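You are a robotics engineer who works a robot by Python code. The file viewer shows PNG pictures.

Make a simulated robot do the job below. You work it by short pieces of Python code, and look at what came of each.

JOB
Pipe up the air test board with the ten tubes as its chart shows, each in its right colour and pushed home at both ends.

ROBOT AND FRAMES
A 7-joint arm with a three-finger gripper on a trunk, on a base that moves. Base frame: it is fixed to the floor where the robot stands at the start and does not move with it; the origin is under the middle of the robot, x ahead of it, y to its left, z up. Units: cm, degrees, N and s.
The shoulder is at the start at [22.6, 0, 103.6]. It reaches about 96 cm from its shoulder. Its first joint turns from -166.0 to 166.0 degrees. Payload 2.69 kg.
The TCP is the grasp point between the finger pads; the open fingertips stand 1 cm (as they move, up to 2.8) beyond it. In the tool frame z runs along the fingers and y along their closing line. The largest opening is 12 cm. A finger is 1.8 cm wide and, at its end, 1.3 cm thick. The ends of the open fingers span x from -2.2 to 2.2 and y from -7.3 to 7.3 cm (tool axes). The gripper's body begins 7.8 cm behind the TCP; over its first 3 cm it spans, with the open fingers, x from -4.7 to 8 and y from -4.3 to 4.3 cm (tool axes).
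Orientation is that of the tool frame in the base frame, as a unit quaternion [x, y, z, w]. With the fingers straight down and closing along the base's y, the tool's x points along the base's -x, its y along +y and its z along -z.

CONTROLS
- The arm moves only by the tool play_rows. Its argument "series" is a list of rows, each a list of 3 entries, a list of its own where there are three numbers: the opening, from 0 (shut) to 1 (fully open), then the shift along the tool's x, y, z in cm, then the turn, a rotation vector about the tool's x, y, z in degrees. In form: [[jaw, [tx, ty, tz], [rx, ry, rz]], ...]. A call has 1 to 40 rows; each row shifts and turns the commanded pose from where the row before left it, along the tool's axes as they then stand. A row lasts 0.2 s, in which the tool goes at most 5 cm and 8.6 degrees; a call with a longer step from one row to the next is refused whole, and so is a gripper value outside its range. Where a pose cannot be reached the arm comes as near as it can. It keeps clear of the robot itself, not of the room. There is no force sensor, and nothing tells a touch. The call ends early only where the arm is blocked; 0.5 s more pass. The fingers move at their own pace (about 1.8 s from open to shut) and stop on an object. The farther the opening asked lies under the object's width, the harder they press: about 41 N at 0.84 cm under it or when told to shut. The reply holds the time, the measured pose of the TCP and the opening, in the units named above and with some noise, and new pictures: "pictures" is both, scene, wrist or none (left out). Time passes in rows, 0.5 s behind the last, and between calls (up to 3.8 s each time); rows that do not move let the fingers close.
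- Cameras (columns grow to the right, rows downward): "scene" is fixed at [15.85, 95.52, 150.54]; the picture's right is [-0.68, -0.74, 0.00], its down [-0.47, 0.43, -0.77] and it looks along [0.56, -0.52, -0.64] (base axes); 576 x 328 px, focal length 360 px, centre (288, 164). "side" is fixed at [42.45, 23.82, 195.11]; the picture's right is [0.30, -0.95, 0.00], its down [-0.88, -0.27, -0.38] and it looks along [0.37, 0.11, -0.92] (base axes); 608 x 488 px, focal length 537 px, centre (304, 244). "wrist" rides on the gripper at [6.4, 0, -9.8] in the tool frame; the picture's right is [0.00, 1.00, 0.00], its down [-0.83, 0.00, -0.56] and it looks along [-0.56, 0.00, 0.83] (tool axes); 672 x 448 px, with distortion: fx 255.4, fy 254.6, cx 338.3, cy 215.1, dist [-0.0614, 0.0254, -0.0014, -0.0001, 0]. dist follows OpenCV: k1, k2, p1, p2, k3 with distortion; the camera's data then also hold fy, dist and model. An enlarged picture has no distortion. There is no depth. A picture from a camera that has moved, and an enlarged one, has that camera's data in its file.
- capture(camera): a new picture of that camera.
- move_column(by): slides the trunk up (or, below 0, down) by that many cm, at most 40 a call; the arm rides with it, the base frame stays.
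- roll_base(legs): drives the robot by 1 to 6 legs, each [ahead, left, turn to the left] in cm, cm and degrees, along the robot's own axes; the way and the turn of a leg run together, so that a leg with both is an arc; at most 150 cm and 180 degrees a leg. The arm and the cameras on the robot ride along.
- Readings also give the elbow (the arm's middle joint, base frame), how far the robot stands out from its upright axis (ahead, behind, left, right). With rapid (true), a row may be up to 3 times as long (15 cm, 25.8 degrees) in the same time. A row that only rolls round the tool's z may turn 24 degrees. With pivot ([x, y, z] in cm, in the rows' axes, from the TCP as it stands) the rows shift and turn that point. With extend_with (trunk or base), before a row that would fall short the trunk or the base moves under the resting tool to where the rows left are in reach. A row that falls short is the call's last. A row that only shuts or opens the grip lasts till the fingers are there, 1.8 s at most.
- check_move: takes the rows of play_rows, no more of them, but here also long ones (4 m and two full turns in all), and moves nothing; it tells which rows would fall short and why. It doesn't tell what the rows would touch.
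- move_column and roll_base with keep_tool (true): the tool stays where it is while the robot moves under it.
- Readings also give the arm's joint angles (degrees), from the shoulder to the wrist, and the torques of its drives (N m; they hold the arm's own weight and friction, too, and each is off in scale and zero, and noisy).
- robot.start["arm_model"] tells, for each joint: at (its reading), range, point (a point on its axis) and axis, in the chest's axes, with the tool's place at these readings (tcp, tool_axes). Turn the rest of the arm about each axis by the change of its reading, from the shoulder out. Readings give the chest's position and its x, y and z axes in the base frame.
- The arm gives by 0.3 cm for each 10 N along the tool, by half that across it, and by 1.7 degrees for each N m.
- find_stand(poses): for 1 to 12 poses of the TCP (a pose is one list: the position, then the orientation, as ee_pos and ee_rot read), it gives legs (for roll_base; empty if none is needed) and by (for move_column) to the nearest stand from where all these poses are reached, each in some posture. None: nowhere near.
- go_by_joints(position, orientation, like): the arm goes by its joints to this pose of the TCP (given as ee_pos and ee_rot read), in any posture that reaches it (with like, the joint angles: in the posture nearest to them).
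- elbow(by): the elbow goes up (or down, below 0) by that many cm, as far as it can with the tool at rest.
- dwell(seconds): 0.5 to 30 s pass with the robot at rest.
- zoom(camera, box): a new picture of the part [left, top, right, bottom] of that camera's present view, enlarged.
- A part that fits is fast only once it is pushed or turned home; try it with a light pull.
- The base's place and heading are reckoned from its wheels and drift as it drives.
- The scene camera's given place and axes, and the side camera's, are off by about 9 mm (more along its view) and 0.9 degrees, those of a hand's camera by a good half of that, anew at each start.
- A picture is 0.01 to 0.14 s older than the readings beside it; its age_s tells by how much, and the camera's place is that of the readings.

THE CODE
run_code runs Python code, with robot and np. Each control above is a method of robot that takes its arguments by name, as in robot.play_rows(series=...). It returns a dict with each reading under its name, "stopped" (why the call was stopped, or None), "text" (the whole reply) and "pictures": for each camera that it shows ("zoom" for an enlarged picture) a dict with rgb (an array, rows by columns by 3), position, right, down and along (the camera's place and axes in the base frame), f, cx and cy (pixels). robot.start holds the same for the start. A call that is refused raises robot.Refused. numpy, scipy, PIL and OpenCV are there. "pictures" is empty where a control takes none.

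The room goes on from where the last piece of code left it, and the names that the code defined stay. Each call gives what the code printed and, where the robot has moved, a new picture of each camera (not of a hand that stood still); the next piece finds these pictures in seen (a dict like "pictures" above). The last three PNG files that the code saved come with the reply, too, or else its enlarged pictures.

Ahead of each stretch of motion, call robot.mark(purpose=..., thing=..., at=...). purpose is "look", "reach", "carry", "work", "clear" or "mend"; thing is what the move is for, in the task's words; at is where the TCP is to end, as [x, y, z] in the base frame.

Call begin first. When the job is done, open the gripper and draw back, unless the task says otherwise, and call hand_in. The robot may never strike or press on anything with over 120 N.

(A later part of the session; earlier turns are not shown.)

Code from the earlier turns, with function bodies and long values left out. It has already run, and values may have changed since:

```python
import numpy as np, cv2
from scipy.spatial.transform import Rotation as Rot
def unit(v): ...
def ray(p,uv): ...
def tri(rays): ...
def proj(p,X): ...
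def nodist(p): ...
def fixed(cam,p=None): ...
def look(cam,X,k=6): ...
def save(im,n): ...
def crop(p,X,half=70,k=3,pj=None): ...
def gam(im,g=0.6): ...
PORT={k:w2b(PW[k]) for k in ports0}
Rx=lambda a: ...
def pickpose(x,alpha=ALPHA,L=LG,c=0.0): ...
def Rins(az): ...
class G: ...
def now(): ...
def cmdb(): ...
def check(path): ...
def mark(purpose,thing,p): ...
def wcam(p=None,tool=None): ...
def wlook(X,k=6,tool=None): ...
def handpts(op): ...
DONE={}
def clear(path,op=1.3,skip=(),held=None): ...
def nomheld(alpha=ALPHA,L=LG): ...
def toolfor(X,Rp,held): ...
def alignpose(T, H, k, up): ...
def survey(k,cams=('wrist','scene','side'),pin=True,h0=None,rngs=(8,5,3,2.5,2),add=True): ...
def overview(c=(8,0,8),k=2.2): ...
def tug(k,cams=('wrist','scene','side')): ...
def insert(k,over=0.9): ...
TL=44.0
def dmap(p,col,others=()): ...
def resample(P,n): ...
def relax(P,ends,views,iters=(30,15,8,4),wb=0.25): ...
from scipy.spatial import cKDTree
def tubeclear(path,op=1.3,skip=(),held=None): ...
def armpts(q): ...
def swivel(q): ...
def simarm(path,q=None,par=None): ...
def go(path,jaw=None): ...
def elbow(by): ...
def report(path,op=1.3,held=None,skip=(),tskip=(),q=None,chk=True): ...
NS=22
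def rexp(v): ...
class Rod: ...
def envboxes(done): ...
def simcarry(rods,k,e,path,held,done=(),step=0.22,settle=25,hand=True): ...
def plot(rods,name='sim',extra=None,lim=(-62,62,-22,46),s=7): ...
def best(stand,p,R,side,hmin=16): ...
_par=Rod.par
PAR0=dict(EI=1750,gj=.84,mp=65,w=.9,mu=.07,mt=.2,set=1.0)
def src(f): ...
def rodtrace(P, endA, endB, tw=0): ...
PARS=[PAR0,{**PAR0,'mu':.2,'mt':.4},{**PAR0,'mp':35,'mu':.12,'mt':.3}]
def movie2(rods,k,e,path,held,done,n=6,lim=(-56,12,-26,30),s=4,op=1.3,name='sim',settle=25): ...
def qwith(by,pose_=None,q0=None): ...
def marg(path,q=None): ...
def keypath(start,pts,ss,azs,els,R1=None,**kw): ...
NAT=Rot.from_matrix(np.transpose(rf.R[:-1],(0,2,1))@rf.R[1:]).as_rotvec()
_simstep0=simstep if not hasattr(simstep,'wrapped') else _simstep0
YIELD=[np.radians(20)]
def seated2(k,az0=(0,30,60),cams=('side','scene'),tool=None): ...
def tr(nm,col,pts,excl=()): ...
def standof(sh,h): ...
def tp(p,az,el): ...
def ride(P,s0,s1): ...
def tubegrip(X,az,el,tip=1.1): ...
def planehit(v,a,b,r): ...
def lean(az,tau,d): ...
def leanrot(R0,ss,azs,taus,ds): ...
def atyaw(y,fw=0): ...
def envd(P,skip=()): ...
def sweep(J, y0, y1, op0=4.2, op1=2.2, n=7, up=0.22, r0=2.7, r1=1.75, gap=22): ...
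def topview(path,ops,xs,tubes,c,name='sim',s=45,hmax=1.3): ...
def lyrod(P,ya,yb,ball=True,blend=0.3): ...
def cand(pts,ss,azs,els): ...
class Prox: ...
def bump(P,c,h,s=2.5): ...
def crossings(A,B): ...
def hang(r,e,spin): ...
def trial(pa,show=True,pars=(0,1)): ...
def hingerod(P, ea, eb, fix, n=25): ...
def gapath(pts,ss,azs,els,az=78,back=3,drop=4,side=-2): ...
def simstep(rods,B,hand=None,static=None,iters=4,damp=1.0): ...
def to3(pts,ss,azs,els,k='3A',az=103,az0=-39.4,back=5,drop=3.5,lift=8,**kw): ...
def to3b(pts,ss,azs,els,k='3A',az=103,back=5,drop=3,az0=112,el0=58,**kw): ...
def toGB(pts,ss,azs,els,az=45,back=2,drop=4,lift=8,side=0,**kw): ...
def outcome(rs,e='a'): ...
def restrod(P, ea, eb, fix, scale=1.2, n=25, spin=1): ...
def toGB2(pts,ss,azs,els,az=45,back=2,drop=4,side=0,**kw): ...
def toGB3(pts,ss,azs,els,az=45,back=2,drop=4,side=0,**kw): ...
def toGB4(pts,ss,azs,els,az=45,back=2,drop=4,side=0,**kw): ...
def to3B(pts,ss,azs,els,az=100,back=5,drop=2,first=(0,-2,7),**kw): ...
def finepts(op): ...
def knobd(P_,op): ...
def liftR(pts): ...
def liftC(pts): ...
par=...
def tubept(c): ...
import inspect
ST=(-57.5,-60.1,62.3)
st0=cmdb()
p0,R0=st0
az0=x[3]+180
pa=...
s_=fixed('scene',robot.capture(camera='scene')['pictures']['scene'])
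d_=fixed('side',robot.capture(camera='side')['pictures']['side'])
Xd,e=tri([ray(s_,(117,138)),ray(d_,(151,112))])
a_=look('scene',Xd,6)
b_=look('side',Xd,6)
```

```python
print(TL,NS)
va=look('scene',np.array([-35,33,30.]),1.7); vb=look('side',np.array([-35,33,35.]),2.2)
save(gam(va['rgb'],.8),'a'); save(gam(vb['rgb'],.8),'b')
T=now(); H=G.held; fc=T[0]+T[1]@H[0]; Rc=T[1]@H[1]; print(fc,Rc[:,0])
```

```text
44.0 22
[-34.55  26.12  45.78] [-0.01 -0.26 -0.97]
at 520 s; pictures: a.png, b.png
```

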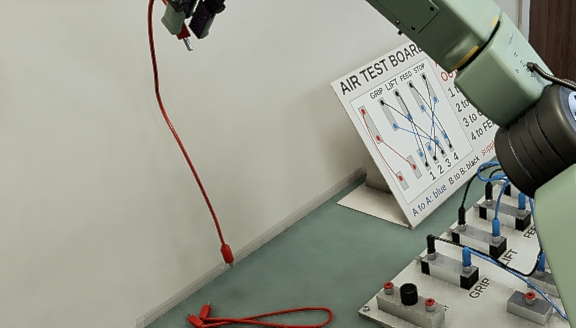

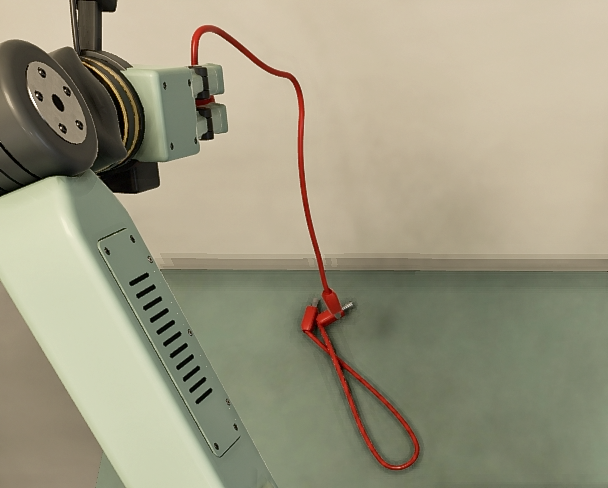

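```python
J,e1=tri([ray(va,(224,243)),ray(vb,(329,291))]); Tp,e2=tri([ray(va,(233,268)),ray(vb,(339,316))]); K,e3=tri([ray(va,(158,95)),ray(vb,(297,82))])
print(J,e1,Tp,e2,K,e3)
a=fc-Rc[:,0]*3; ta=-Rc[:,0]; dd=unit(Tp-J)
views=[(p,dmap(p,'R')) for p in (va,vb)]
P0=resample(np.array([a,a+ta*3,a+[0,3,4.5],a+[0,6,2],K,(K+J)/2,J-dd*3,J]),36)
P,c_=relax(P0,((a,ta),(J,-dd)),views,iters=(16,8,5,3)); print(c_,np.linalg.norm(np.diff(P,axis=0),axis=1).sum()); print(P[::3].round(1))
ims=[]
for v in (va,vb):
    im=gam(v['rgb'],.8).copy()
    for q in proj(v,P): cv2.circle(im,tuple(q.round().astype(int)),2,(0,255,0),-1)
    ims.append(im)
save(ims[0],'a'); save(ims[1],'b'); PH=P
```

```text
[-34.47  32.1   14.44] [0.1795197897000241, 0.179519789700009] [-34.57  32.07   9.78] [0.04296069470137926, 0.04296069470139238] [-32.48  38.68  35.51] [0.09567465120965217, 0.09567465120963972]
4.482021165759743 44.01110088026451
[[-34.5  26.9  48.7]
 [-34.1  29.6  50.2]
 [-33.8  32.   47.4]
 [-33.8  33.9  44.1]
 [-33.6  35.6  40.7]
 [-32.9  37.6  37.6]
 [-32.6  38.8  34.1]
 [-33.1  37.3  30.8]
 [-33.7  35.1  27.8]
 [-34.   33.7  24.3]
 [-34.2  32.9  20.7]
 [-34.4  32.3  16.9]]
at 520 s; pictures: a.png, b.png
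```

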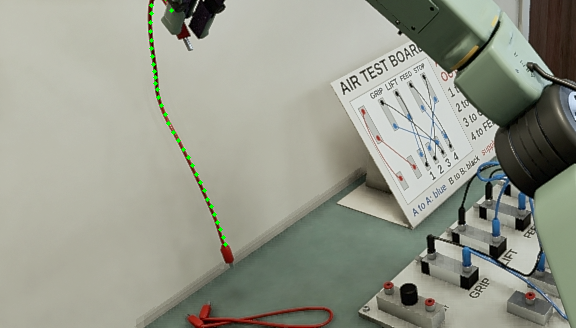

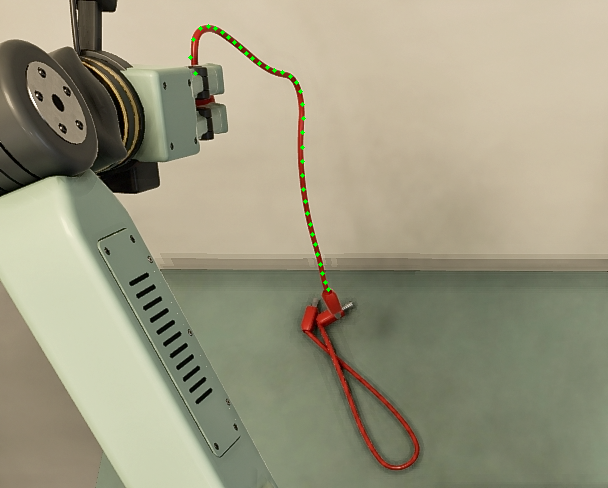

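```python
Hn=nomheld(28,1.85)
def dline(P_,X,h0,h1,op=1.3):
    Q=handpts(op)@P_[1].T+P_[0]; q=np.c_[Q[:,:2]-X[:2],np.maximum(0,np.maximum(h0-Q[:,2],Q[:,2]-h1))]; return round(float(np.linalg.norm(q,axis=1).min()),1)
for k,azs in (('OUT',(40,60,75,90,100,110,120,130,140)),('P',(60,75,90,100,110,120,130)),('AIR',(40,60,75,90,100,110,120,130))):
    for az in azs:
        P_=toolfor(PORT[k],Rins(az),Hn); print(k,az,'reach',best(ST,*P_,1),'env',clear([P_],1.3,(k,),None)[0],'tubes',tubeclear([P_],1.3,())[0],'AIR plug',dline(P_,PORT['AIR'],5,8.3),'tube',dline(P_,PORT['AIR'],8,12),'P plug',dline(P_,PORT['P'],5,8.3),'knob',knobd(P_,1.3))
```

```text
OUT 40 reach 4 env (0.65, 'reg') tubes (9.3, 'B4') AIR plug 6.3 tube 5.7 P plug 13.9 knob 1.62
OUT 60 reach 0 env (0.65, 'reg') tubes (9.0, 'B4') AIR plug 2.3 tube 2.2 P plug 11.6 knob 2.2
OUT 75 reach 2 env (0.65, 'reg') tubes (8.6, 'K4') AIR plug 1.3 tube 0.1 P plug 8.6 knob 2.57
OUT 90 reach 8 env (0.65, 'reg') tubes (5.6, 'K4') AIR plug 1.2 tube 0.5 P plug 5.7 knob 2.71
OUT 100 reach 14 env (0.65, 'reg') tubes (3.4, 'K4') AIR plug 1.3 tube 0.3 P plug 3.7 knob 2.6
OUT 110 reach 22 env (0.65, 'reg') tubes (1.1, 'K4') AIR plug 1.0 tube 0.2 P plug 2.6 knob 2.44
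OUT 120 reach 27 env (0.65, 'reg') tubes (0.2, 'K4') AIR plug 2.3 tube 2.2 P plug 1.3 knob 2.18
OUT 130 reach 27 env (0.65, 'reg') tubes (-0.0, 'K4') AIR plug 4.3 tube 4.0 P plug 1.2 knob 1.89
OUT 140 reach 26 env (0.65, 'reg') tubes (-0.1, 'B1') AIR plug 6.3 tube 5.7 P plug 2.0 knob 1.61
P 60 reach -3 env (0.55, 'pb') tubes (0.8, 'K4') AIR plug 5.7 tube 5.5 P plug 0.7 knob 16.09
P 75 reach 4 env (0.55, 'pb') tubes (0.6, 'K4') AIR plug 7.2 tube 7.1 P plug 0.7 knob 16.41
P 90 reach 14 env (0.55, 'pb') tubes (0.4, 'K4') AIR plug 7.8 tube 7.8 P plug 0.7 knob 16.82
P 100 reach 22 env (0.55, 'pb') tubes (0.3, 'B4') AIR plug 7.8 tube 7.9 P plug 0.7 knob 17.12
P 110 reach 27 env (0.55, 'pb') tubes (0.1, 'B4') AIR plug 7.9 tube 8.0 P plug 0.7 knob 17.28
P 120 reach 26 env (0.55, 'pb') tubes (-0.0, 'B4') AIR plug 8.1 tube 8.1 P plug 0.7 knob 17.16
P 130 reach 25 env (0.55, 'pb') tubes (-0.1, 'B4') AIR plug 8.3 tube 8.3 P plug 0.7 knob 16.92
AIR 40 reach -15 env (0.54, 'airb') tubes (8.3, 'K4') AIR plug 0.7 tube 0.7 P plug 8.1 knob 13.87
AIR 60 reach -16 env (0.54, 'airb') tubes (8.0, 'K4') AIR plug 0.7 tube 0.7 P plug 7.8 knob 14.4
AIR 75 reach -10 env (0.54, 'airb') tubes (7.9, 'K4') AIR plug 0.7 tube 0.7 P plug 7.7 knob 14.88
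AIR 90 reach -1 env (0.54, 'airb') tubes (7.9, 'K4') AIR plug 0.7 tube 0.7 P plug 7.8 knob 14.72
AIR 100 reach 5 env (0.54, 'airb') tubes (7.7, 'K4') AIR plug 0.7 tube 0.7 P plug 7.7 knob 14.49
AIR 110 reach 12 env (0.54, 'airb') tubes (6.8, 'K4') AIR plug 0.7 tube 0.7 P plug 7.0 knob 14.18
AIR 120 reach 19 env (0.54, 'airb') tubes (5.8, 'K4') AIR plug 0.7 tube 0.7 P plug 5.9 knob 13.91
AIR 130 reach 27 env (0.54, 'airb') tubes (4.2, 'K4') AIR plug 0.7 tube 0.7 P plug 4.7 knob 13.68
at 520 s; pictures: none, as the robot has not moved
```

```python
import copy,time
ea=(fc,Rc)
xd=unit(Tp-J); zd=unit(np.cross(xd,[1,0,0])); Rd=np.stack([xd,np.cross(zd,xd),zd],1); eb=(J+xd*3,Rd)
def hangrod(scale,ballb,n=40):
    r,_=rodtrace(PH,ea,eb,0); R=r.R.copy(); nat=NAT*scale; ref=nat[11]/np.linalg.norm(nat[11])
    for i in range(1,len(R)):
        x_=R[i-1][:,0]; t=R[i][:,0]; ax=np.cross(x_,t); R[i]=rexp(ax/(np.linalg.norm(ax)+1e-9)*np.arccos(np.clip(x_@t,-1,1)))@R[i-1]
    cur=Rot.from_matrix(np.transpose(R[:-1],(0,2,1))@R[1:]).as_rotvec(); an=np.unwrap(np.arctan2(cur[9:14,2],cur[9:14,1])-np.arctan2(ref[2],ref[1])).mean()
    nat=nat@Rx(np.degrees(an)).T
    r.R=R; r.rest=Rot.from_rotvec(nat).as_matrix(); r.ball=(False,ballb); r.fix={'a':ea}
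    for i in range(n): simstep([r],envboxes(DONE))
    N=r.nodes(); print(scale,'off',cKDTree(resample(PH,200)).query(N[1:-1])[0].round(1)); return r
print(np.degrees(np.linalg.norm(NAT,axis=1)).round(0))
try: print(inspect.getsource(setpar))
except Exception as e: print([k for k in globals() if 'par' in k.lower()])
t0=time.time()
rr=[hangrod(s,False) for s in (0.8,1.0,1.3)]; print(time.time()-t0)
for r in rr: print(r.nodes()[::3].round(1).tolist())
```

```text
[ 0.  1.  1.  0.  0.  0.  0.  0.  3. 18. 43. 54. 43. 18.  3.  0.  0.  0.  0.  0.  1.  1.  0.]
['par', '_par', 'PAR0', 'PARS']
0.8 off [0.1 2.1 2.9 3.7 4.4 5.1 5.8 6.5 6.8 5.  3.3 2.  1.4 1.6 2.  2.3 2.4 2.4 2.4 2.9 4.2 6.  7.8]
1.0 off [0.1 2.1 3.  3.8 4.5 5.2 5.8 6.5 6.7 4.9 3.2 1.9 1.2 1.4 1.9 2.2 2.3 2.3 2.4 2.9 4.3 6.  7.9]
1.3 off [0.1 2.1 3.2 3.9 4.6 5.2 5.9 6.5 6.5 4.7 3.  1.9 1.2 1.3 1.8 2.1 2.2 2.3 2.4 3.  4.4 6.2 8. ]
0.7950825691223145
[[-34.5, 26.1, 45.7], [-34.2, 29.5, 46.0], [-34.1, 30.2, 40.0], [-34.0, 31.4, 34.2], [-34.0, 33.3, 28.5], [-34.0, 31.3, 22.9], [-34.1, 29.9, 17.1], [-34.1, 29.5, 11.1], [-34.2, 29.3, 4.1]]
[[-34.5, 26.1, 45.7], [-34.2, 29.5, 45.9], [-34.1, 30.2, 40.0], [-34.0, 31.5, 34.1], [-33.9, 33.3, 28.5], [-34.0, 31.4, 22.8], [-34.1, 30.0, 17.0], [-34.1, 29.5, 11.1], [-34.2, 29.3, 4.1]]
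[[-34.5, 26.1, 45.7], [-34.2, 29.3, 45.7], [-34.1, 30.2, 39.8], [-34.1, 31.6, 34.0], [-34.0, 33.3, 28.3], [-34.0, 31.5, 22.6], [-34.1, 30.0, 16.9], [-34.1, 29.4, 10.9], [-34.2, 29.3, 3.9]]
at 520 s; pictures: none, as the robot has not moved
```

```python
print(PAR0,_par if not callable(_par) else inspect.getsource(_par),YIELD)
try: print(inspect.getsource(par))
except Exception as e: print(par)
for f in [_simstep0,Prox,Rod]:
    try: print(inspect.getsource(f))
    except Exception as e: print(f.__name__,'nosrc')
vw=nodist(wcam()); 
vw=wlook(fc+[0,5,0],1.3)
save(gam(vw['rgb']),'a')
```

```text
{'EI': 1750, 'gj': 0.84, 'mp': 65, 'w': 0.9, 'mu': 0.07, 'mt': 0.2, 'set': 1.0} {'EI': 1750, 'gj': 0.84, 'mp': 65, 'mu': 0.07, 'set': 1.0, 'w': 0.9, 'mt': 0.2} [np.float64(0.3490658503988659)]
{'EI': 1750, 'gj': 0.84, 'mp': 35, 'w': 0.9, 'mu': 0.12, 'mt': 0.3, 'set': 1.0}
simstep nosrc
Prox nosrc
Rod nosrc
at 521 s; pictures: a.png
```

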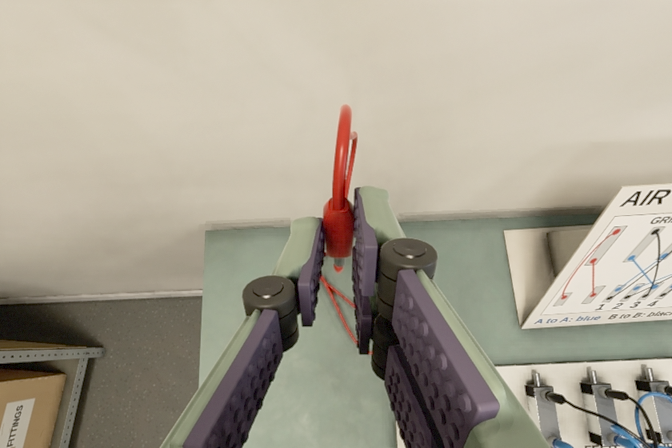

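```python
Y0=YIELD[0]; YIELD[0]=np.radians(70)
for pr in PARS:
    par.update(pr)
    r=hangrod(1.0,False); N=r.nodes(); print(pr['mp'],N[[1,2,3,4,6,9,12,15,18,21,23,24]].round(1).tolist())
for EI in (2500,3500):
    par.update(PARS[0]); par['EI']=EI
    r=hangrod(1.0,False); N=r.nodes(); print(EI,N[[1,2,3,4,6,9,12,15,18,21,23,24]].round(1).tolist())
par.update(PARS[0])
```

```text
1.0 off [0.1 1.  0.5 0.5 0.5 0.4 0.4 0.6 1.1 1.5 1.8 1.9 1.7 1.4 1.3 1.4 1.5 1.6 1.8 1.9 2.1 2.1 3. ]
65 [[-34.5, 27.0, 48.6], [-34.4, 28.8, 49.4], [-34.3, 30.7, 48.8], [-34.2, 32.2, 47.5], [-34.1, 34.2, 44.0], [-34.2, 36.5, 38.5], [-34.4, 39.3, 33.3], [-34.1, 36.6, 28.0], [-34.0, 34.9, 22.3], [-34.0, 34.3, 16.3], [-34.0, 34.2, 12.3], [-34.0, 34.1, 9.3]]
1.0 off [0.1 1.  0.5 0.5 0.5 0.4 0.4 0.6 1.1 1.5 1.8 1.9 1.7 1.4 1.3 1.4 1.5 1.6 1.8 1.9 2.1 2.1 3. ]
65 [[-34.5, 27.0, 48.6], [-34.4, 28.8, 49.4], [-34.3, 30.7, 48.8], [-34.2, 32.2, 47.5], [-34.1, 34.2, 44.0], [-34.2, 36.5, 38.5], [-34.4, 39.3, 33.3], [-34.1, 36.6, 28.0], [-34.0, 34.9, 22.3], [-34.0, 34.3, 16.3], [-34.0, 34.2, 12.3], [-34.0, 34.1, 9.3]]
1.0 off [0.1 1.  0.5 0.5 0.5 0.4 0.4 0.6 1.1 1.5 1.8 1.9 1.7 1.4 1.3 1.4 1.5 1.6 1.8 1.9 2.1 2.1 3. ]
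65 [[-34.5, 27.0, 48.6], [-34.4, 28.8, 49.4], [-34.3, 30.7, 48.8], [-34.2, 32.2, 47.5], [-34.1, 34.2, 44.0], [-34.2, 36.5, 38.5], [-34.4, 39.3, 33.3], [-34.1, 36.6, 28.0], [-34.0, 34.9, 22.3], [-34.0, 34.3, 16.3], [-34.0, 34.2, 12.3], [-34.0, 34.1, 9.3]]
1.0 off [0.1 1.  0.5 0.5 0.5 0.4 0.4 0.6 1.1 1.5 1.8 1.9 1.7 1.4 1.3 1.4 1.5 1.6 1.8 1.9 2.1 2.1 3. ]
2500 [[-34.5, 27.0, 48.6], [-34.4, 28.8, 49.4], [-34.3, 30.7, 48.8], [-34.2, 32.2, 47.5], [-34.1, 34.2, 44.0], [-34.2, 36.5, 38.5], [-34.4, 39.3, 33.3], [-34.1, 36.6, 28.0], [-34.0, 34.9, 22.3], [-34.0, 34.3, 16.3], [-34.0, 34.2, 12.3], [-34.0, 34.1, 9.3]]
1.0 off [0.1 1.  0.5 0.5 0.5 0.4 0.4 0.6 1.1 1.5 1.8 1.9 1.7 1.4 1.3 1.4 1.5 1.6 1.8 1.9 2.1 2.1 3. ]
3500 [[-34.5, 27.0, 48.6], [-34.4, 28.8, 49.4], [-34.3, 30.7, 48.8], [-34.2, 32.2, 47.5], [-34.1, 34.2, 44.0], [-34.2, 36.5, 38.5], [-34.4, 39.3, 33.3], [-34.1, 36.6, 28.0], [-34.0, 34.9, 22.3], [-34.0, 34.3, 16.3], [-34.0, 34.2, 12.3], [-34.0, 34.1, 9.3]]
at 521 s; pictures: none, as the robot has not moved
```

```python
PARS[2]={'EI':1750,'gj':0.84,'mp':35,'w':0.9,'mu':0.12,'mt':0.3,'set':1.0}
_par.update(PARS[0])
# where can a lying plug be picked from this stand?  az = yaw+180
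for uv in [(-36,-8),(-40,-4),(-44,0),(-48,0),(-44,6),(-50,8),(-40,8)]:
    print(uv,[(az,best(ST,*pickpose(np.r_[uv,0.65,az+180,0,0]),1)) for az in range(0,181,20)])
```

```text
(-36, -8) [(0, 23), (20, 27), (40, 23), (60, 20), (80, 17), (100, 14), (120, 13), (140, 13), (160, 12), (180, 8)]
(-40, -4) [(0, 25), (20, 27), (40, 24), (60, 21), (80, 18), (100, 14), (120, 14), (140, 13), (160, 13), (180, 12)]
(-44, 0) [(0, 27), (20, 27), (40, 25), (60, 21), (80, 18), (100, 15), (120, 13), (140, 12), (160, 13), (180, 13)]
(-48, 0) [(0, 26), (20, 27), (40, 27), (60, 22), (80, 18), (100, 16), (120, 14), (140, 12), (160, 13), (180, 13)]
(-44, 6) [(0, 27), (20, 27), (40, 25), (60, 20), (80, 16), (100, 14), (120, 12), (140, 13), (160, 12), (180, 14)]
(-50, 8) [(0, 27), (20, 27), (40, 25), (60, 20), (80, 16), (100, 14), (120, 13), (140, 12), (160, 13), (180, 14)]
(-40, 8) [(0, 27), (20, 28), (40, 23), (60, 18), (80, 15), (100, 14), (120, 13), (140, 12), (160, 12), (180, 14)]
at 521 s; pictures: none, as the robot has not moved
```

```python
st0=cmdb(); p0,R0=st0
tg=toolfor(PORT['IN']+[0,0,2.3],Rins(108),G.held); print(tg[0])
def mkpath(land,mid,azm=105):
    land=np.array(land,float)
    pts=[(p0+land)/2+[0,0,2],land+[0,-1,3],land+[0,0,-6],mid,tg[0]+[-1.5,-1,5],tg[0]]
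    return keypath(st0,pts,[0,.35,.6,1],[87,azm,azm,108],[44,42,42,29],R1=tg[1],vmax=3.2)
cands={'a':mkpath((-48,-10,41),(-36,0,24)),'b':mkpath((-50,-2,41),(-37,4,24)),'c':mkpath((-44,-16,41),(-36,-2,24))}
rows=[]
for k,pa in cands.items():
    print(k,len(pa),check(pa)); marg(pa)
    for pr,bb in ((PARS[0],False),(PARS[1],False),(PARS[1],True)):
        _par.update(pr); r=hangrod(1.0,bb); im=movie2([r],0,'a',pa,G.held,list(DONE),n=5,lim=(-62,-10,-22,40),s=3,name=None); outcome([r])
        if pr is PARS[1] and not bb: rows.append(im)
save(np.vstack(rows),'sim')
```

```text
[-21.34   9.28  10.98]
a 30 every row is in reach
    [102.   7.  95.   7.  57.  14. 117.] end [  62.   46.  -52.  117. -107.   77.  -16.] [145.  -2.] lowest elbow -2
    [ 86.   7.  61.   7.  64.  21. 120.] end [ 78.  85. -86. 117. -82.  35. -12.] [96. 19.] lowest elbow 19
1.0 off [0.1 1.  0.5 0.5 0.5 0.4 0.4 0.6 1.1 1.5 1.8 1.9 1.7 1.4 1.3 1.4 1.5 1.6 1.8 1.9 2.1 2.1 3. ]
  free plug [-39.1   7.    0.6] yaw -124 fold -1 leaves [-0.25  0.39  0.88]
1.0 off [0.1 1.  0.5 0.5 0.5 0.4 0.4 0.6 1.1 1.5 1.8 1.9 1.7 1.4 1.3 1.4 1.5 1.6 1.8 1.9 2.1 2.1 3. ]
  free plug [-39.1   7.    0.6] yaw -124 fold -1 leaves [-0.25  0.39  0.88]
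1.0 off [0.1 1.  0.5 0.5 0.5 0.4 0.4 0.6 1.1 1.5 1.8 1.9 1.7 1.4 1.3 1.4 1.5 1.6 1.8 1.9 2.1 2.1 3. ]
  free plug [-39.6   7.5   0.6] yaw -148 fold -31 leaves [-0.28  0.33  0.9 ]
b 28 every row is in reach
    [ 98.   7.  89.  13.  60.  18. 120.] end [  66.   51.  -58.  117. -104.   71.  -14.] [139.   0.] lowest elbow 0
    [ 86.   7.  57.  13.  64.  23. 121.] end [ 78.  92. -90. 117. -76.  29. -14.] [88. 23.] lowest elbow 23
1.0 off [0.1 1.  0.5 0.5 0.5 0.4 0.4 0.6 1.1 1.5 1.8 1.9 1.7 1.4 1.3 1.4 1.5 1.6 1.8 1.9 2.1 2.1 3. ]
  free plug [-40.9  10.7   0.6] yaw -138 fold -1 leaves [-0.19  0.43  0.88]
1.0 off [0.1 1.  0.5 0.5 0.5 0.4 0.4 0.6 1.1 1.5 1.8 1.9 1.7 1.4 1.3 1.4 1.5 1.6 1.8 1.9 2.1 2.1 3. ]
  free plug [-40.9  10.7   0.6] yaw -138 fold -1 leaves [-0.19  0.43  0.88]
1.0 off [0.1 1.  0.5 0.5 0.5 0.4 0.4 0.6 1.1 1.5 1.8 1.9 1.7 1.4 1.3 1.4 1.5 1.6 1.8 1.9 2.1 2.1 3. ]
  free plug [-41.1  11.3   0.6] yaw -164 fold -34 leaves [-0.22  0.37  0.9 ]
c 32 every row is in reach
    [106.   7.  95.   5.  55.  11. 120.] end [  58.   43.  -47.  117. -109.   81.  -17.] [150.  -3.] lowest elbow -3
    [ 87.   7.  65.   5.  64.  18. 124.] end [ 77.  79. -82. 117. -87.  42. -11.] [104.  15.] lowest elbow 15
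1.0 off [0.1 1.  0.5 0.5 0.5 0.4 0.4 0.6 1.1 1.5 1.8 1.9 1.7 1.4 1.3 1.4 1.5 1.6 1.8 1.9 2.1 2.1 3. ]
  free plug [-37.    4.8   0.6] yaw -114 fold -1 leaves [-0.29  0.37  0.89]
1.0 off [0.1 1.  0.5 0.5 0.5 0.4 0.4 0.6 1.1 1.5 1.8 1.9 1.7 1.4 1.3 1.4 1.5 1.6 1.8 1.9 2.1 2.1 3. ]
  free plug [-37.    4.8   0.6] yaw -114 fold -1 leaves [-0.29  0.37  0.89]
1.0 off [0.1 1.  0.5 0.5 0.5 0.4 0.4 0.6 1.1 1.5 1.8 1.9 1.7 1.4 1.3 1.4 1.5 1.6 1.8 1.9 2.1 2.1 3. ]
  free plug [-37.8   5.2   0.6] yaw -134 fold -26 leaves [-0.31  0.3   0.9 ]
at 521 s; pictures: scene, wrist, side, sim.png
```

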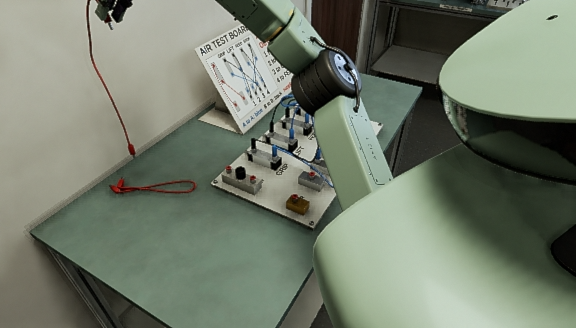

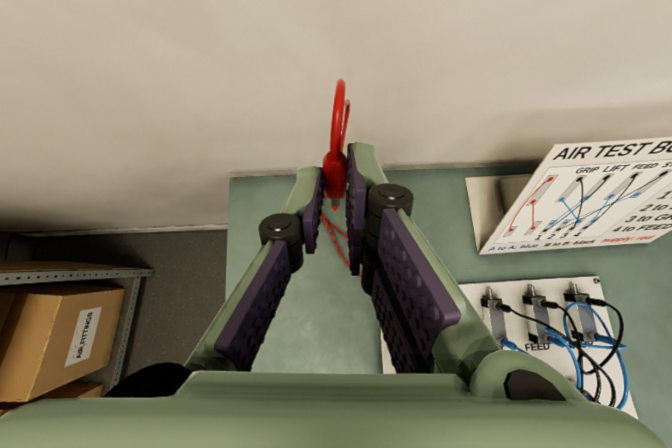

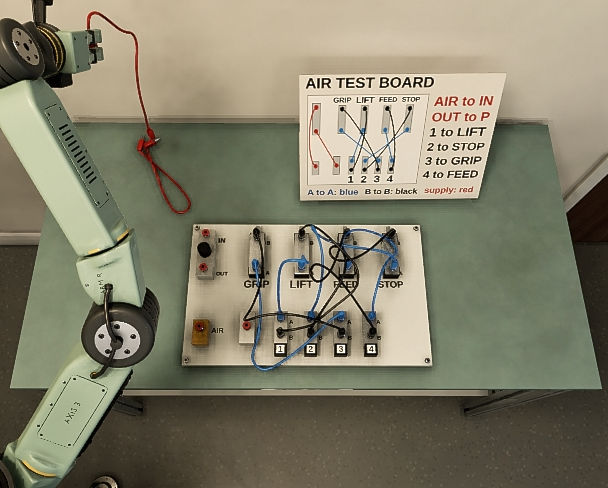

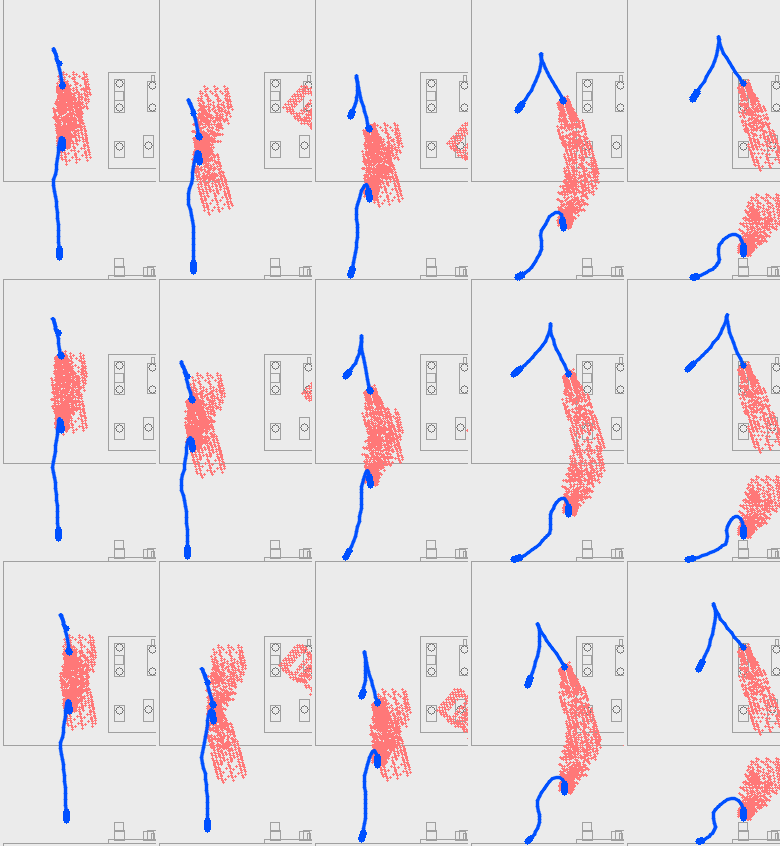

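```python
pa=cands['a']
for pr_ in (np.array([0.3,0.3,0.3,0,-9.]),G.par):
    Q=simarm(pa,None,pr_); print([round(swivel(q)[1]) for q in Q]); print([round(envd(armpts(q))[0]-5) for q in Q])
print([np.round(p,0).tolist() for p,R in pa])
print(G.par)
_par.update(PARS[1]); r=hangrod(1.0,False); simcarry([r],0,'a',pa,G.held,list(DONE))
fin=toolfor(PORT['IN'],Rins(108),G.held); simcarry([r],0,'a',[pa[-1],fin],G.held,list(DONE))
N=r.nodes(); print(N[::2].round(1).tolist()); r_in=copy.deepcopy(r)
print(r.R[-1].round(2))
```

```text
[40, 40, 39, 38, 38, 37, 36, 36, 35, 35, 35, 35, 35, 33, 31, 28, 25, 22, 19, 16, 13, 11, 8, 6, 5, 3, 1, 0, -1, -2]
[24, 24, 24, 24, 24, 24, 24, 24, 24, 24, 24, 24, 24, 24, 24, 23, 21, 19, 17, 15, 13, 12, 11, 10, 10, 9, 7, 6, 5, 5]
[40, 40, 40, 39, 39, 38, 38, 38, 37, 37, 37, 37, 36, 35, 33, 31, 30, 28, 27, 25, 24, 24, 23, 22, 21, 21, 20, 20, 19, 19]
[24, 24, 24, 24, 24, 24, 24, 24, 24, 24, 24, 24, 24, 24, 24, 24, 24, 24, 24, 24, 24, 24, 24, 24, 22, 19, 16, 14, 12, 11]
[[-35.0, 24.0, 49.0], [-36.0, 22.0, 49.0], [-37.0, 20.0, 49.0], [-38.0, 17.0, 48.0], [-39.0, 14.0, 48.0], [-40.0, 12.0, 47.0], [-41.0, 9.0, 47.0], [-42.0, 6.0, 47.0], [-43.0, 3.0, 46.0], [-44.0, 0.0, 45.0], [-45.0, -2.0, 45.0], [-46.0, -5.0, 44.0], [-47.0, -8.0, 42.0], [-48.0, -10.0, 40.0], [-47.0, -9.0, 37.0], [-46.0, -8.0, 34.0], [-44.0, -7.0, 32.0], [-42.0, -5.0, 30.0], [-40.0, -4.0, 28.0], [-38.0, -2.0, 27.0], [-36.0, -1.0, 25.0], [-34.0, 1.0, 23.0], [-32.0, 2.0, 22.0], [-30.0, 4.0, 20.0], [-27.0, 5.0, 19.0], [-25.0, 7.0, 17.0], [-23.0, 8.0, 15.0], [-22.0, 9.0, 13.0], [-21.0, 9.0, 11.0], [-21.0, 9.0, 11.0]]
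[2.17 3.15 1.38 0.7  0.17]
1.0 off [0.1 1.  0.5 0.5 0.5 0.4 0.4 0.6 1.1 1.5 1.8 1.9 1.7 1.4 1.3 1.4 1.5 1.6 1.8 1.9 2.1 2.1 3. ]
[[-22.2, 12.0, 5.8], [-22.6, 12.9, 10.6], [-24.0, 16.0, 12.5], [-25.5, 19.7, 12.3], [-26.8, 23.2, 11.0], [-27.7, 26.7, 9.3], [-27.9, 28.8, 6.2], [-28.3, 26.0, 3.7], [-29.4, 22.2, 2.9], [-30.9, 18.7, 2.0], [-32.8, 15.2, 1.3], [-34.9, 11.9, 0.8], [-37.7, 7.7, 0.6]]
[[-0.56 -0.83  0.03]
 [-0.83  0.56 -0.  ]
 [-0.02 -0.02 -1.  ]]
at 521 s; pictures: none, as the robot has not moved
```

```python
def lyingx(r):
    N=r.nodes(); d=N[-1]-N[-2]; return np.r_[N[-1][:2],0.65,np.degrees(np.arctan2(d[1],d[0])),0,0]
def heldfor(r,hp,hR):
    N=r.nodes(); return (hR.T@(N[-1]-hp),hR.T@r.R[-1])
rows=[]
for azA in (105,125):
    r=copy.deepcopy(r_in); xx=lyingx(r); hp_,hR_=pickpose(xx); Hh=heldfor(r,hp_,hR_); tgA=toolfor(PORT['AIR']+[0,0,2.3],Rins(azA),nomheld()); azp=(xx[3]+180)%360
    pb=keypath((hp_,hR_),[hp_+[0,-2,6],(-33,-4,17),tgA[0]+[-2,0,5],tgA[0]],[0,.5,1],[azp,(azp+azA)/2,azA],[118,65,28],R1=tgA[1])+[toolfor(PORT['AIR'],Rins(azA),nomheld())]
    rows.append(movie2([r],0,'b',pb,Hh,list(DONE)+['IN'],n=5,lim=(-52,0,-22,40),s=3,name=None)); print(r.nodes()[::2].round(1).tolist())
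save(np.vstack(rows),'sim'); plot([r],'sim2',lim=(-52,10,-22,40),s=6);
```

```text
[[-22.2, 12.0, 5.8], [-22.1, 11.4, 10.7], [-21.7, 8.9, 13.8], [-21.0, 5.8, 16.3], [-20.0, 2.8, 18.6], [-18.9, 0.3, 21.6], [-19.8, 1.0, 24.9], [-22.1, 2.0, 22.4], [-22.4, -0.2, 19.1], [-22.4, -3.1, 16.2], [-22.3, -5.9, 13.5], [-22.2, -8.2, 10.1], [-22.2, -8.7, 5.2]]
[[-22.2, 12.0, 5.8], [-22.1, 11.4, 10.7], [-21.4, 9.0, 13.8], [-20.3, 5.9, 16.2], [-18.8, 2.9, 18.3], [-17.1, 0.5, 21.0], [-17.6, 0.8, 24.6], [-20.6, 1.3, 22.7], [-21.5, -0.7, 19.4], [-21.9, -3.4, 16.5], [-22.1, -6.1, 13.6], [-22.2, -8.2, 10.2], [-22.2, -8.7, 5.2]]
at 521 s; pictures: sim.png, sim2.png
```

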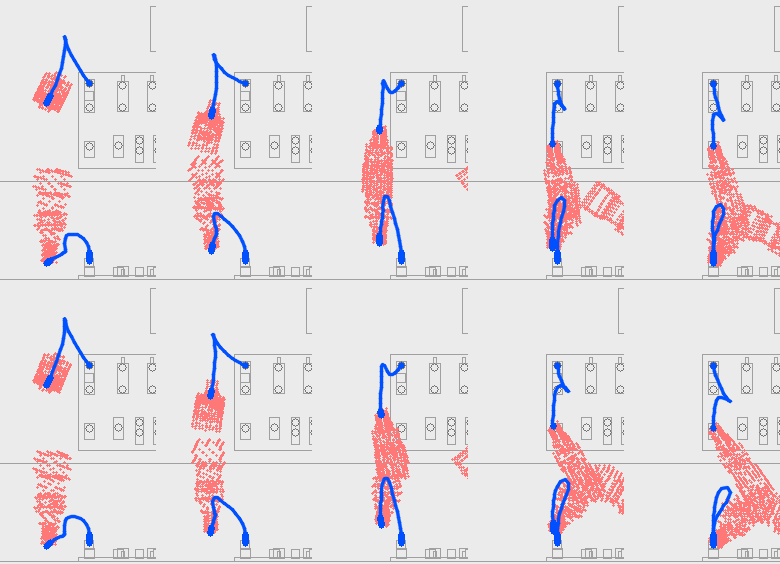

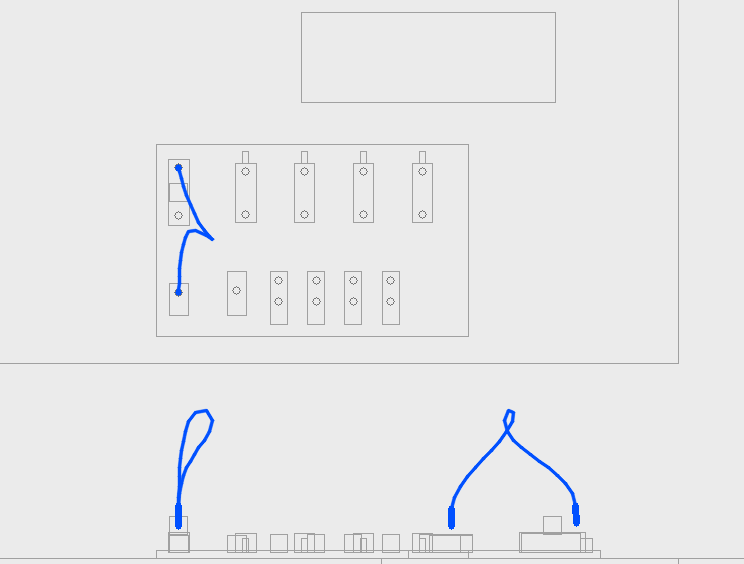

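```python
pa=mkpath((-50,-7,41),(-37,1,24))
report(pa,1.3,held=G.held); marg(pa)
print([knobd(P_,1.3) for P_ in pa[-8:]])
print([np.round(p+R@(G.held[0]+G.held[1][:,0]*1.38),1).tolist() for p,R in pa[-8:]])
r=hangrod(1.0,False); simcarry([r],0,'a',pa,G.held,list(DONE)); outcome([r]); print(r.nodes()[::2].round(1).tolist())
```

```text
rows 29 every row is in reach
 env 18.9 20.2 22.4 24.9 27.5 30.2 32.9 35.6 38.4 40.3 39.3 38.0 35.8 32.7 30.0 27.6 25.6 23.6 21.9 19.4 16.5 13.7 11.0 8.5 6.0 3.7 2.4 1.4IN 0.9IN
 tubes 40.9 40.6 40.1 39.6 39.4 39.3 39.4 39.8 40.3 41.1 42.0 42.8 43.2 41.9 39.6 36.9 34.0 31.1 28.2 25.4 22.6 20.0 17.5 14.8 12.1 8.7 5.8 4.1 3.5
 arm to tubes 5.4 env (5.6, 'table') margin 7.0 q end [  64.   48.  -55.  117. -105.   74.  -15.] elbow -1
 arm to tubes 6.3 env (11.4, '1B') margin 7.0 q end [ 78.  88. -88. 117. -79.  32. -13.] elbow 21
    [100.   7.  92.   9.  59.  16. 116.] end [  64.   48.  -55.  117. -105.   74.  -15.] [142.  -1.] lowest elbow -1
    [ 86.   7.  59.   9.  64.  22. 118.] end [ 78.  88. -88. 117. -79.  32. -13.] [92. 21.] lowest elbow 21
[13.97, 11.24, 8.72, 6.54, 4.54, 2.73, 1.86, 1.6]
[[-33.1, 5.2, 17.2], [-30.8, 6.6, 15.6], [-28.5, 8.0, 14.1], [-26.4, 9.3, 12.3], [-24.4, 10.5, 10.4], [-23.0, 11.4, 8.5], [-22.4, 11.9, 7.2], [-22.2, 12.0, 6.8]]
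1.0 off [0.1 1.  0.5 0.5 0.5 0.4 0.4 0.6 1.1 1.5 1.8 1.9 1.7 1.4 1.3 1.4 1.5 1.6 1.8 1.9 2.1 2.1 3. ]
  free plug [-40.2   8.3   0.6] yaw -130 fold -1 leaves [-0.24  0.4   0.88]
[[-22.2, 12.0, 8.1], [-22.7, 12.8, 12.9], [-24.5, 15.8, 14.7], [-26.5, 19.3, 14.4], [-28.2, 22.6, 13.0], [-29.4, 26.1, 11.4], [-29.6, 28.3, 8.3], [-29.8, 25.6, 5.6], [-31.0, 21.9, 4.6], [-32.6, 18.5, 3.3], [-34.7, 15.2, 2.2], [-37.1, 12.1, 1.3], [-40.2, 8.3, 0.6]]
at 521 s; pictures: scene, wrist, side
```

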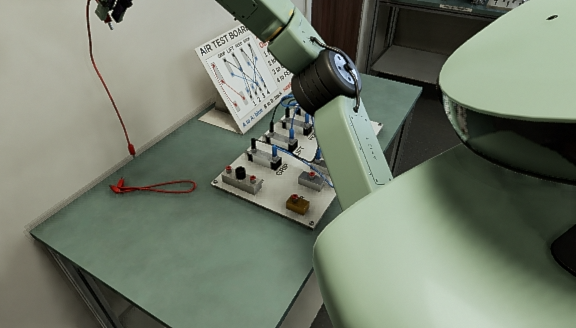

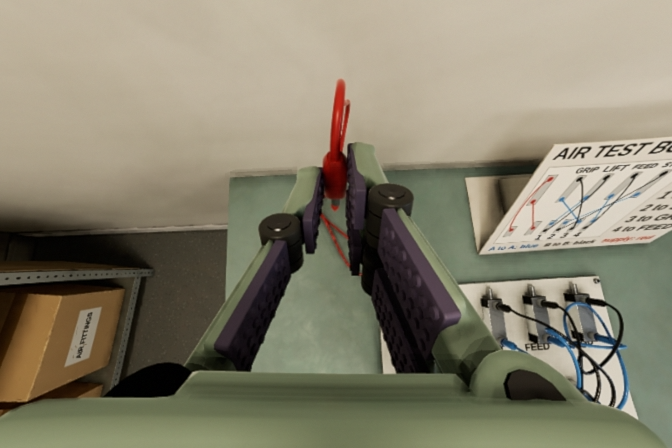

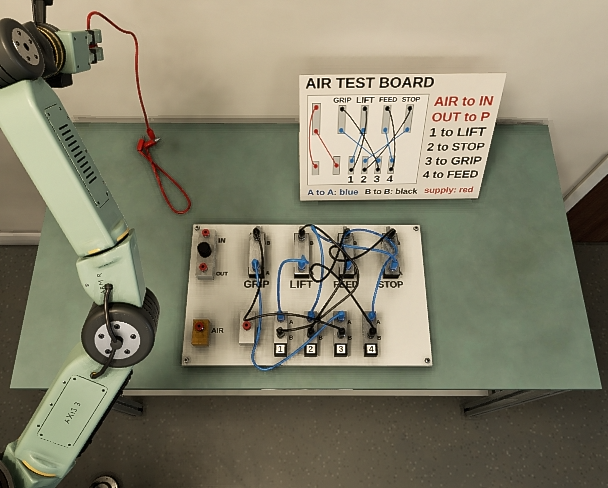

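```python
mark('carry',G.thing,tg[0]); go(pa)
T,H=survey('IN')
overview(c=(-30,12,5),k=2.6)
```

```text
t 527.0 tcp [-21.2    9.35  11.13] err [0.14 0.06 0.15] [0.02 0.24 0.11] open 1.31 q [  64.   49.  -55.  117. -105.   74.  -15.] tau [ 0.63 12.78  5.63  4.94  0.48 -1.66 -0.15] stop None
swivel, elbow h [142.  -0.]
['OUT']
pnp [-0.01  0.04  0.   -0.    0.01  0.  ] res 0.0015595822083564275
held [-0.13 -0.04  0.26  1.7  -3.12  0.65] sd [0.01 0.   0.01 0.61 0.16 0.12] rms 0.49
face [ 0.17 -0.19  2.39] tip [ 0.2  -0.26  1.02] dir [ 0.02 -0.05 -1.  ] true-cmd [ 0.15  0.07 -0.04]
at 528 s; pictures: scene, wrist, side, t.png, v1.png, v2.png
```

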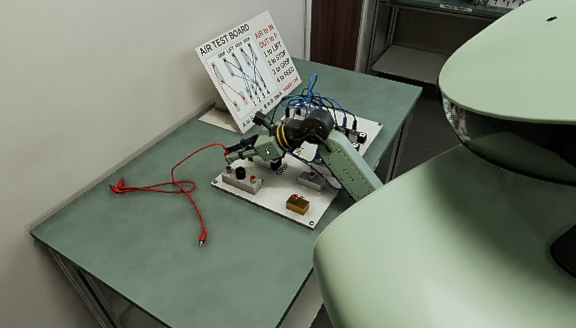

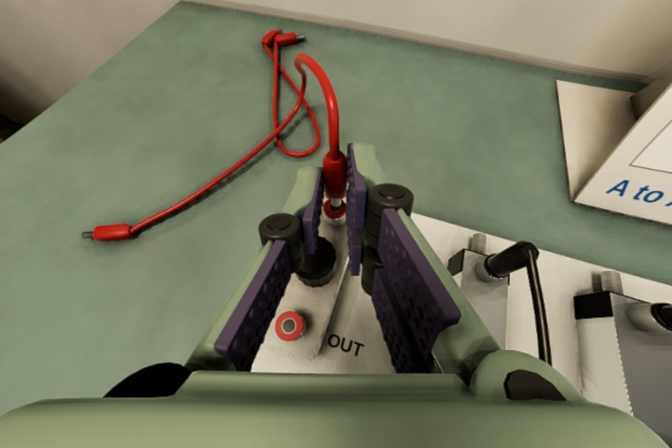

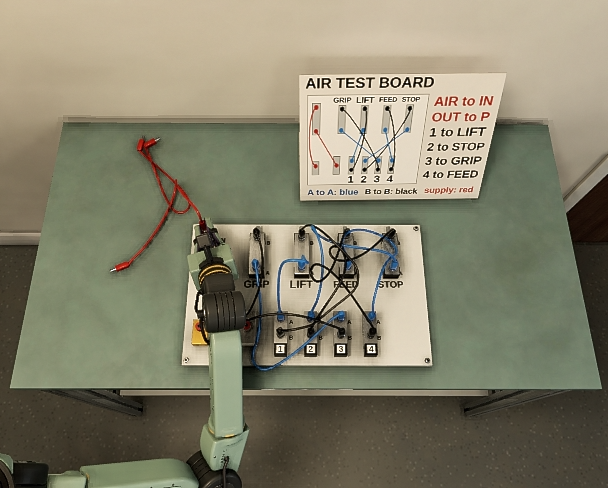

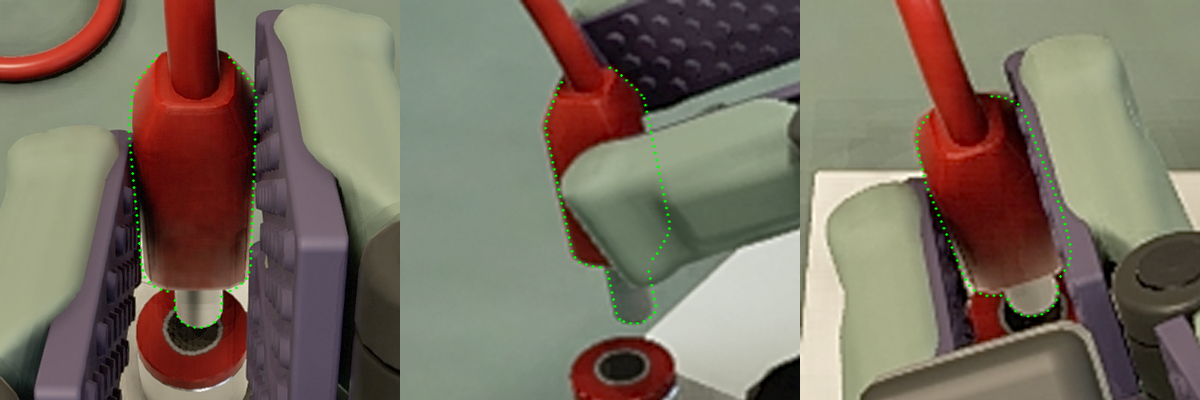

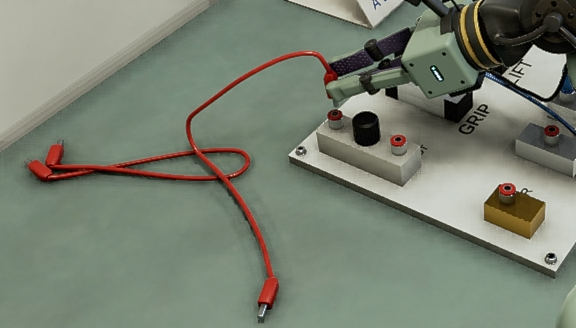

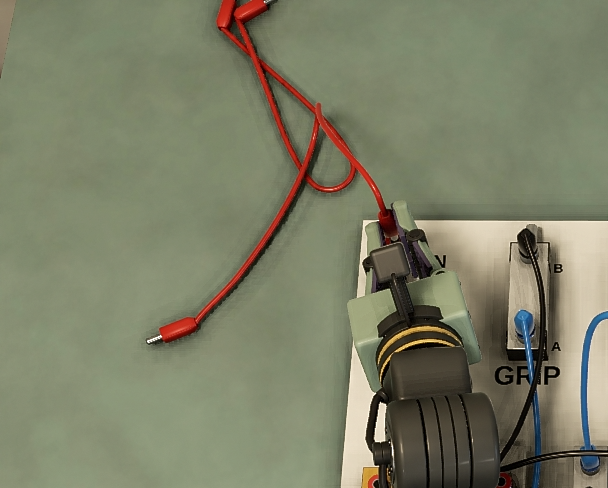

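```python
for by in (15,20,25): print(by,qwith(by).round(0),envd(armpts(qwith(by))))
mark('work',G.thing,now()[0]); elbow(22)
T,H=survey('IN')
al=alignpose(T,H,'IN',0); print('knob',knobd(al,1.3),knobd((al[0]-[0,0,.1],al[1]),1.3),knobd(al,2.7))
```

```text
15 [ 77.  78. -81. 117. -88.  43. -11.] (15.96, '1B')
20 [ 78.  86. -87. 117. -81.  34. -12.] (16.32, '1B')
25 [ 78.  95. -92. 117. -73.  26. -16.] (16.39, '1B')
t 529.5 tcp [-21.19   9.32  11.12] err [0.16 0.04 0.14] [-0.08  0.23  0.13] open 1.31 q [ 78.  90. -89. 117. -78.  31. -14.] tau [ 0.41 12.61  9.16  1.17  0.34 -1.5  -0.16] stop None
swivel, elbow h [91. 22.]
['OUT']
pnp [-0.02  0.04  0.   -0.    0.01  0.  ] res 0.0015612740569026485
held [-0.13 -0.05  0.25  1.47 -2.98  0.71] sd [0.01 0.   0.01 0.62 0.16 0.12] rms 0.49
face [ 0.19 -0.2   2.37] tip [ 0.22 -0.26  0.99] dir [ 0.02 -0.05 -1.  ] true-cmd [ 0.18  0.06 -0.05]
knob 0.35 0.26 0.35
at 530 s; pictures: scene, wrist, side, t.png
```

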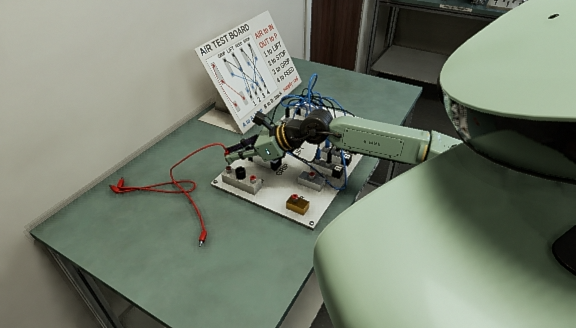

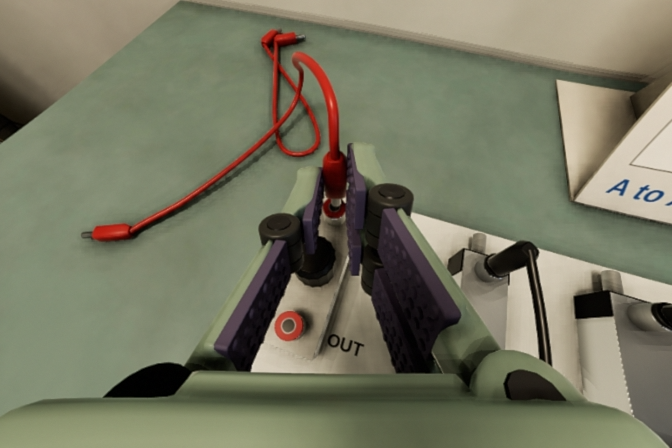

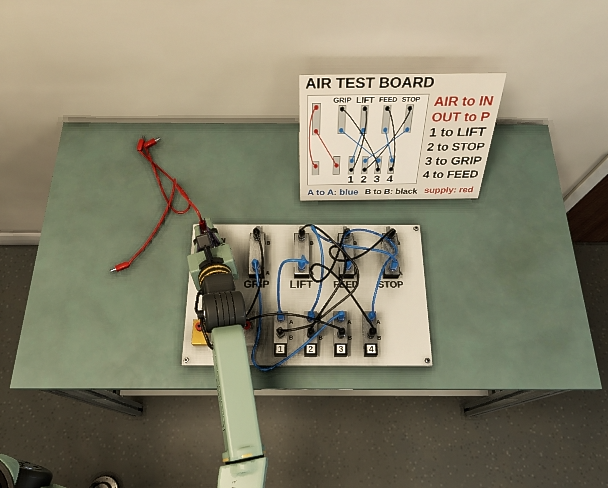

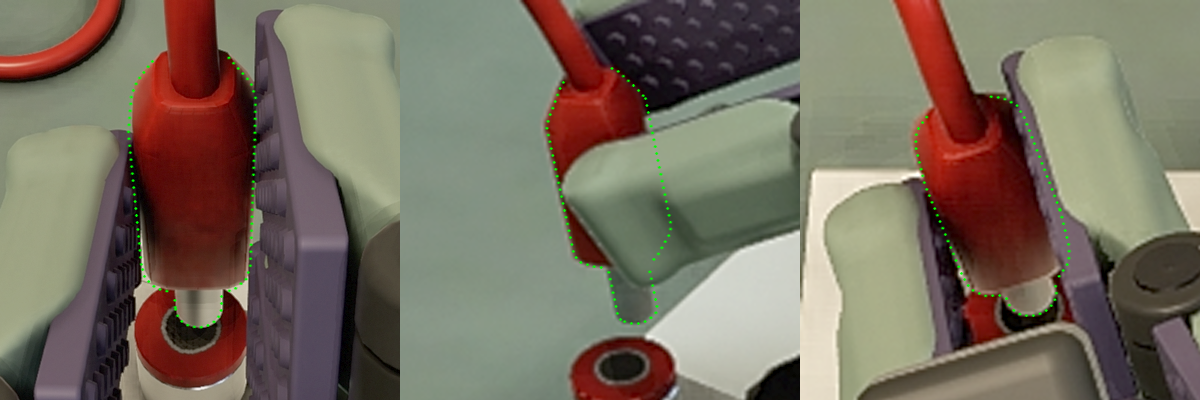

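```python
ims=[]
for v in (wlook(PORT['IN'],6,T),look('scene',PORT['IN']),look('side',PORT['IN'])):
    c=crop(v,PORT['IN'],100 if 'tool' in v or len(ims)==0 else 50,2 if len(ims)==0 else 4); im=gam(c['rgb'],.8).copy()
    for rad in (0.33,0.8):
        for q in proj(c,PORT['IN']+rad*np.c_[np.cos(np.arange(0,6.28,.2)),np.sin(np.arange(0,6.28,.2)),np.zeros(32)]): cv2.circle(im,tuple(q.round().astype(int)),1,(0,255,0),-1)
    ims.append(im)
save(np.hstack(ims),'a'); print(PORT['IN'],PORT['OUT'],PORT['AIR'],PORT['P'])
```

```text
[-22.23  12.02   5.86] [-22.23   4.01   5.86] [-22.23  -8.69   5.25] [-12.52  -8.49   5.25]
at 530 s; pictures: a.png
```

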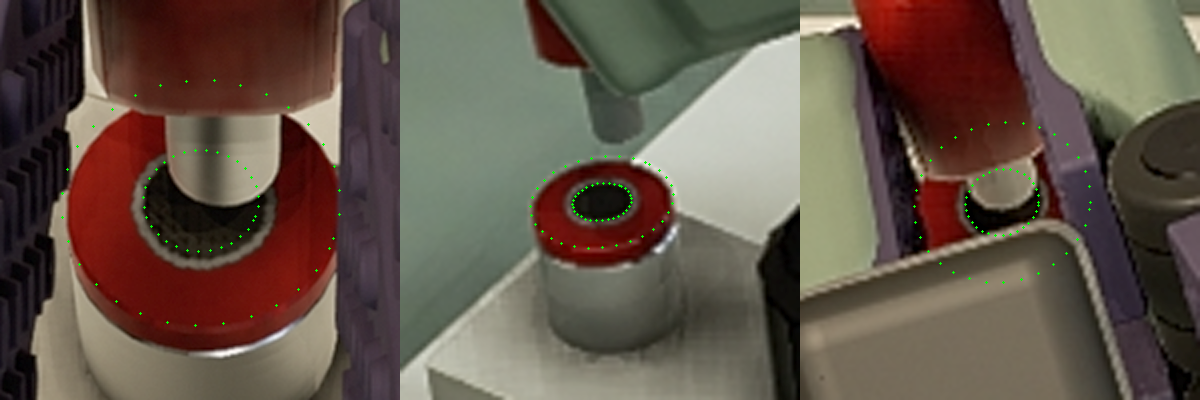

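```python
kb0=look('scene',np.array([-22.22,8.02,6.5]))
if insert('IN'):
    save(gam(look('scene',np.array([-22.22,10,6.5]))['rgb'],.8),'press')
    f=tug('IN'); print('face',f)
```

```text
stage1 face 0.71 F [-1.09 -0.08  6.02]
stage2 face 0.21 F [-0.45  2.34 12.74]
pull F [-0.95 -2.19 -4.97] face by reading 0.27
['OUT']
pnp [-0.02  0.06  0.   -0.01  0.01  0.  ] res 0.002146202881058728
held [-0.03  0.    0.01  1.18  0.51 -0.16] sd [0.01 0.01 0.01 0.62 0.28 0.22] rms 0.46
face [ 0.02 -0.02  0.09] tip [ 0.01 -0.03 -1.29] dir [-0.01 -0.   -1.  ] true-cmd [ 0.21  0.08 -0.27]
face 0.09176444077973311
at 534 s; pictures: scene, wrist, side, press.png, t.png
```

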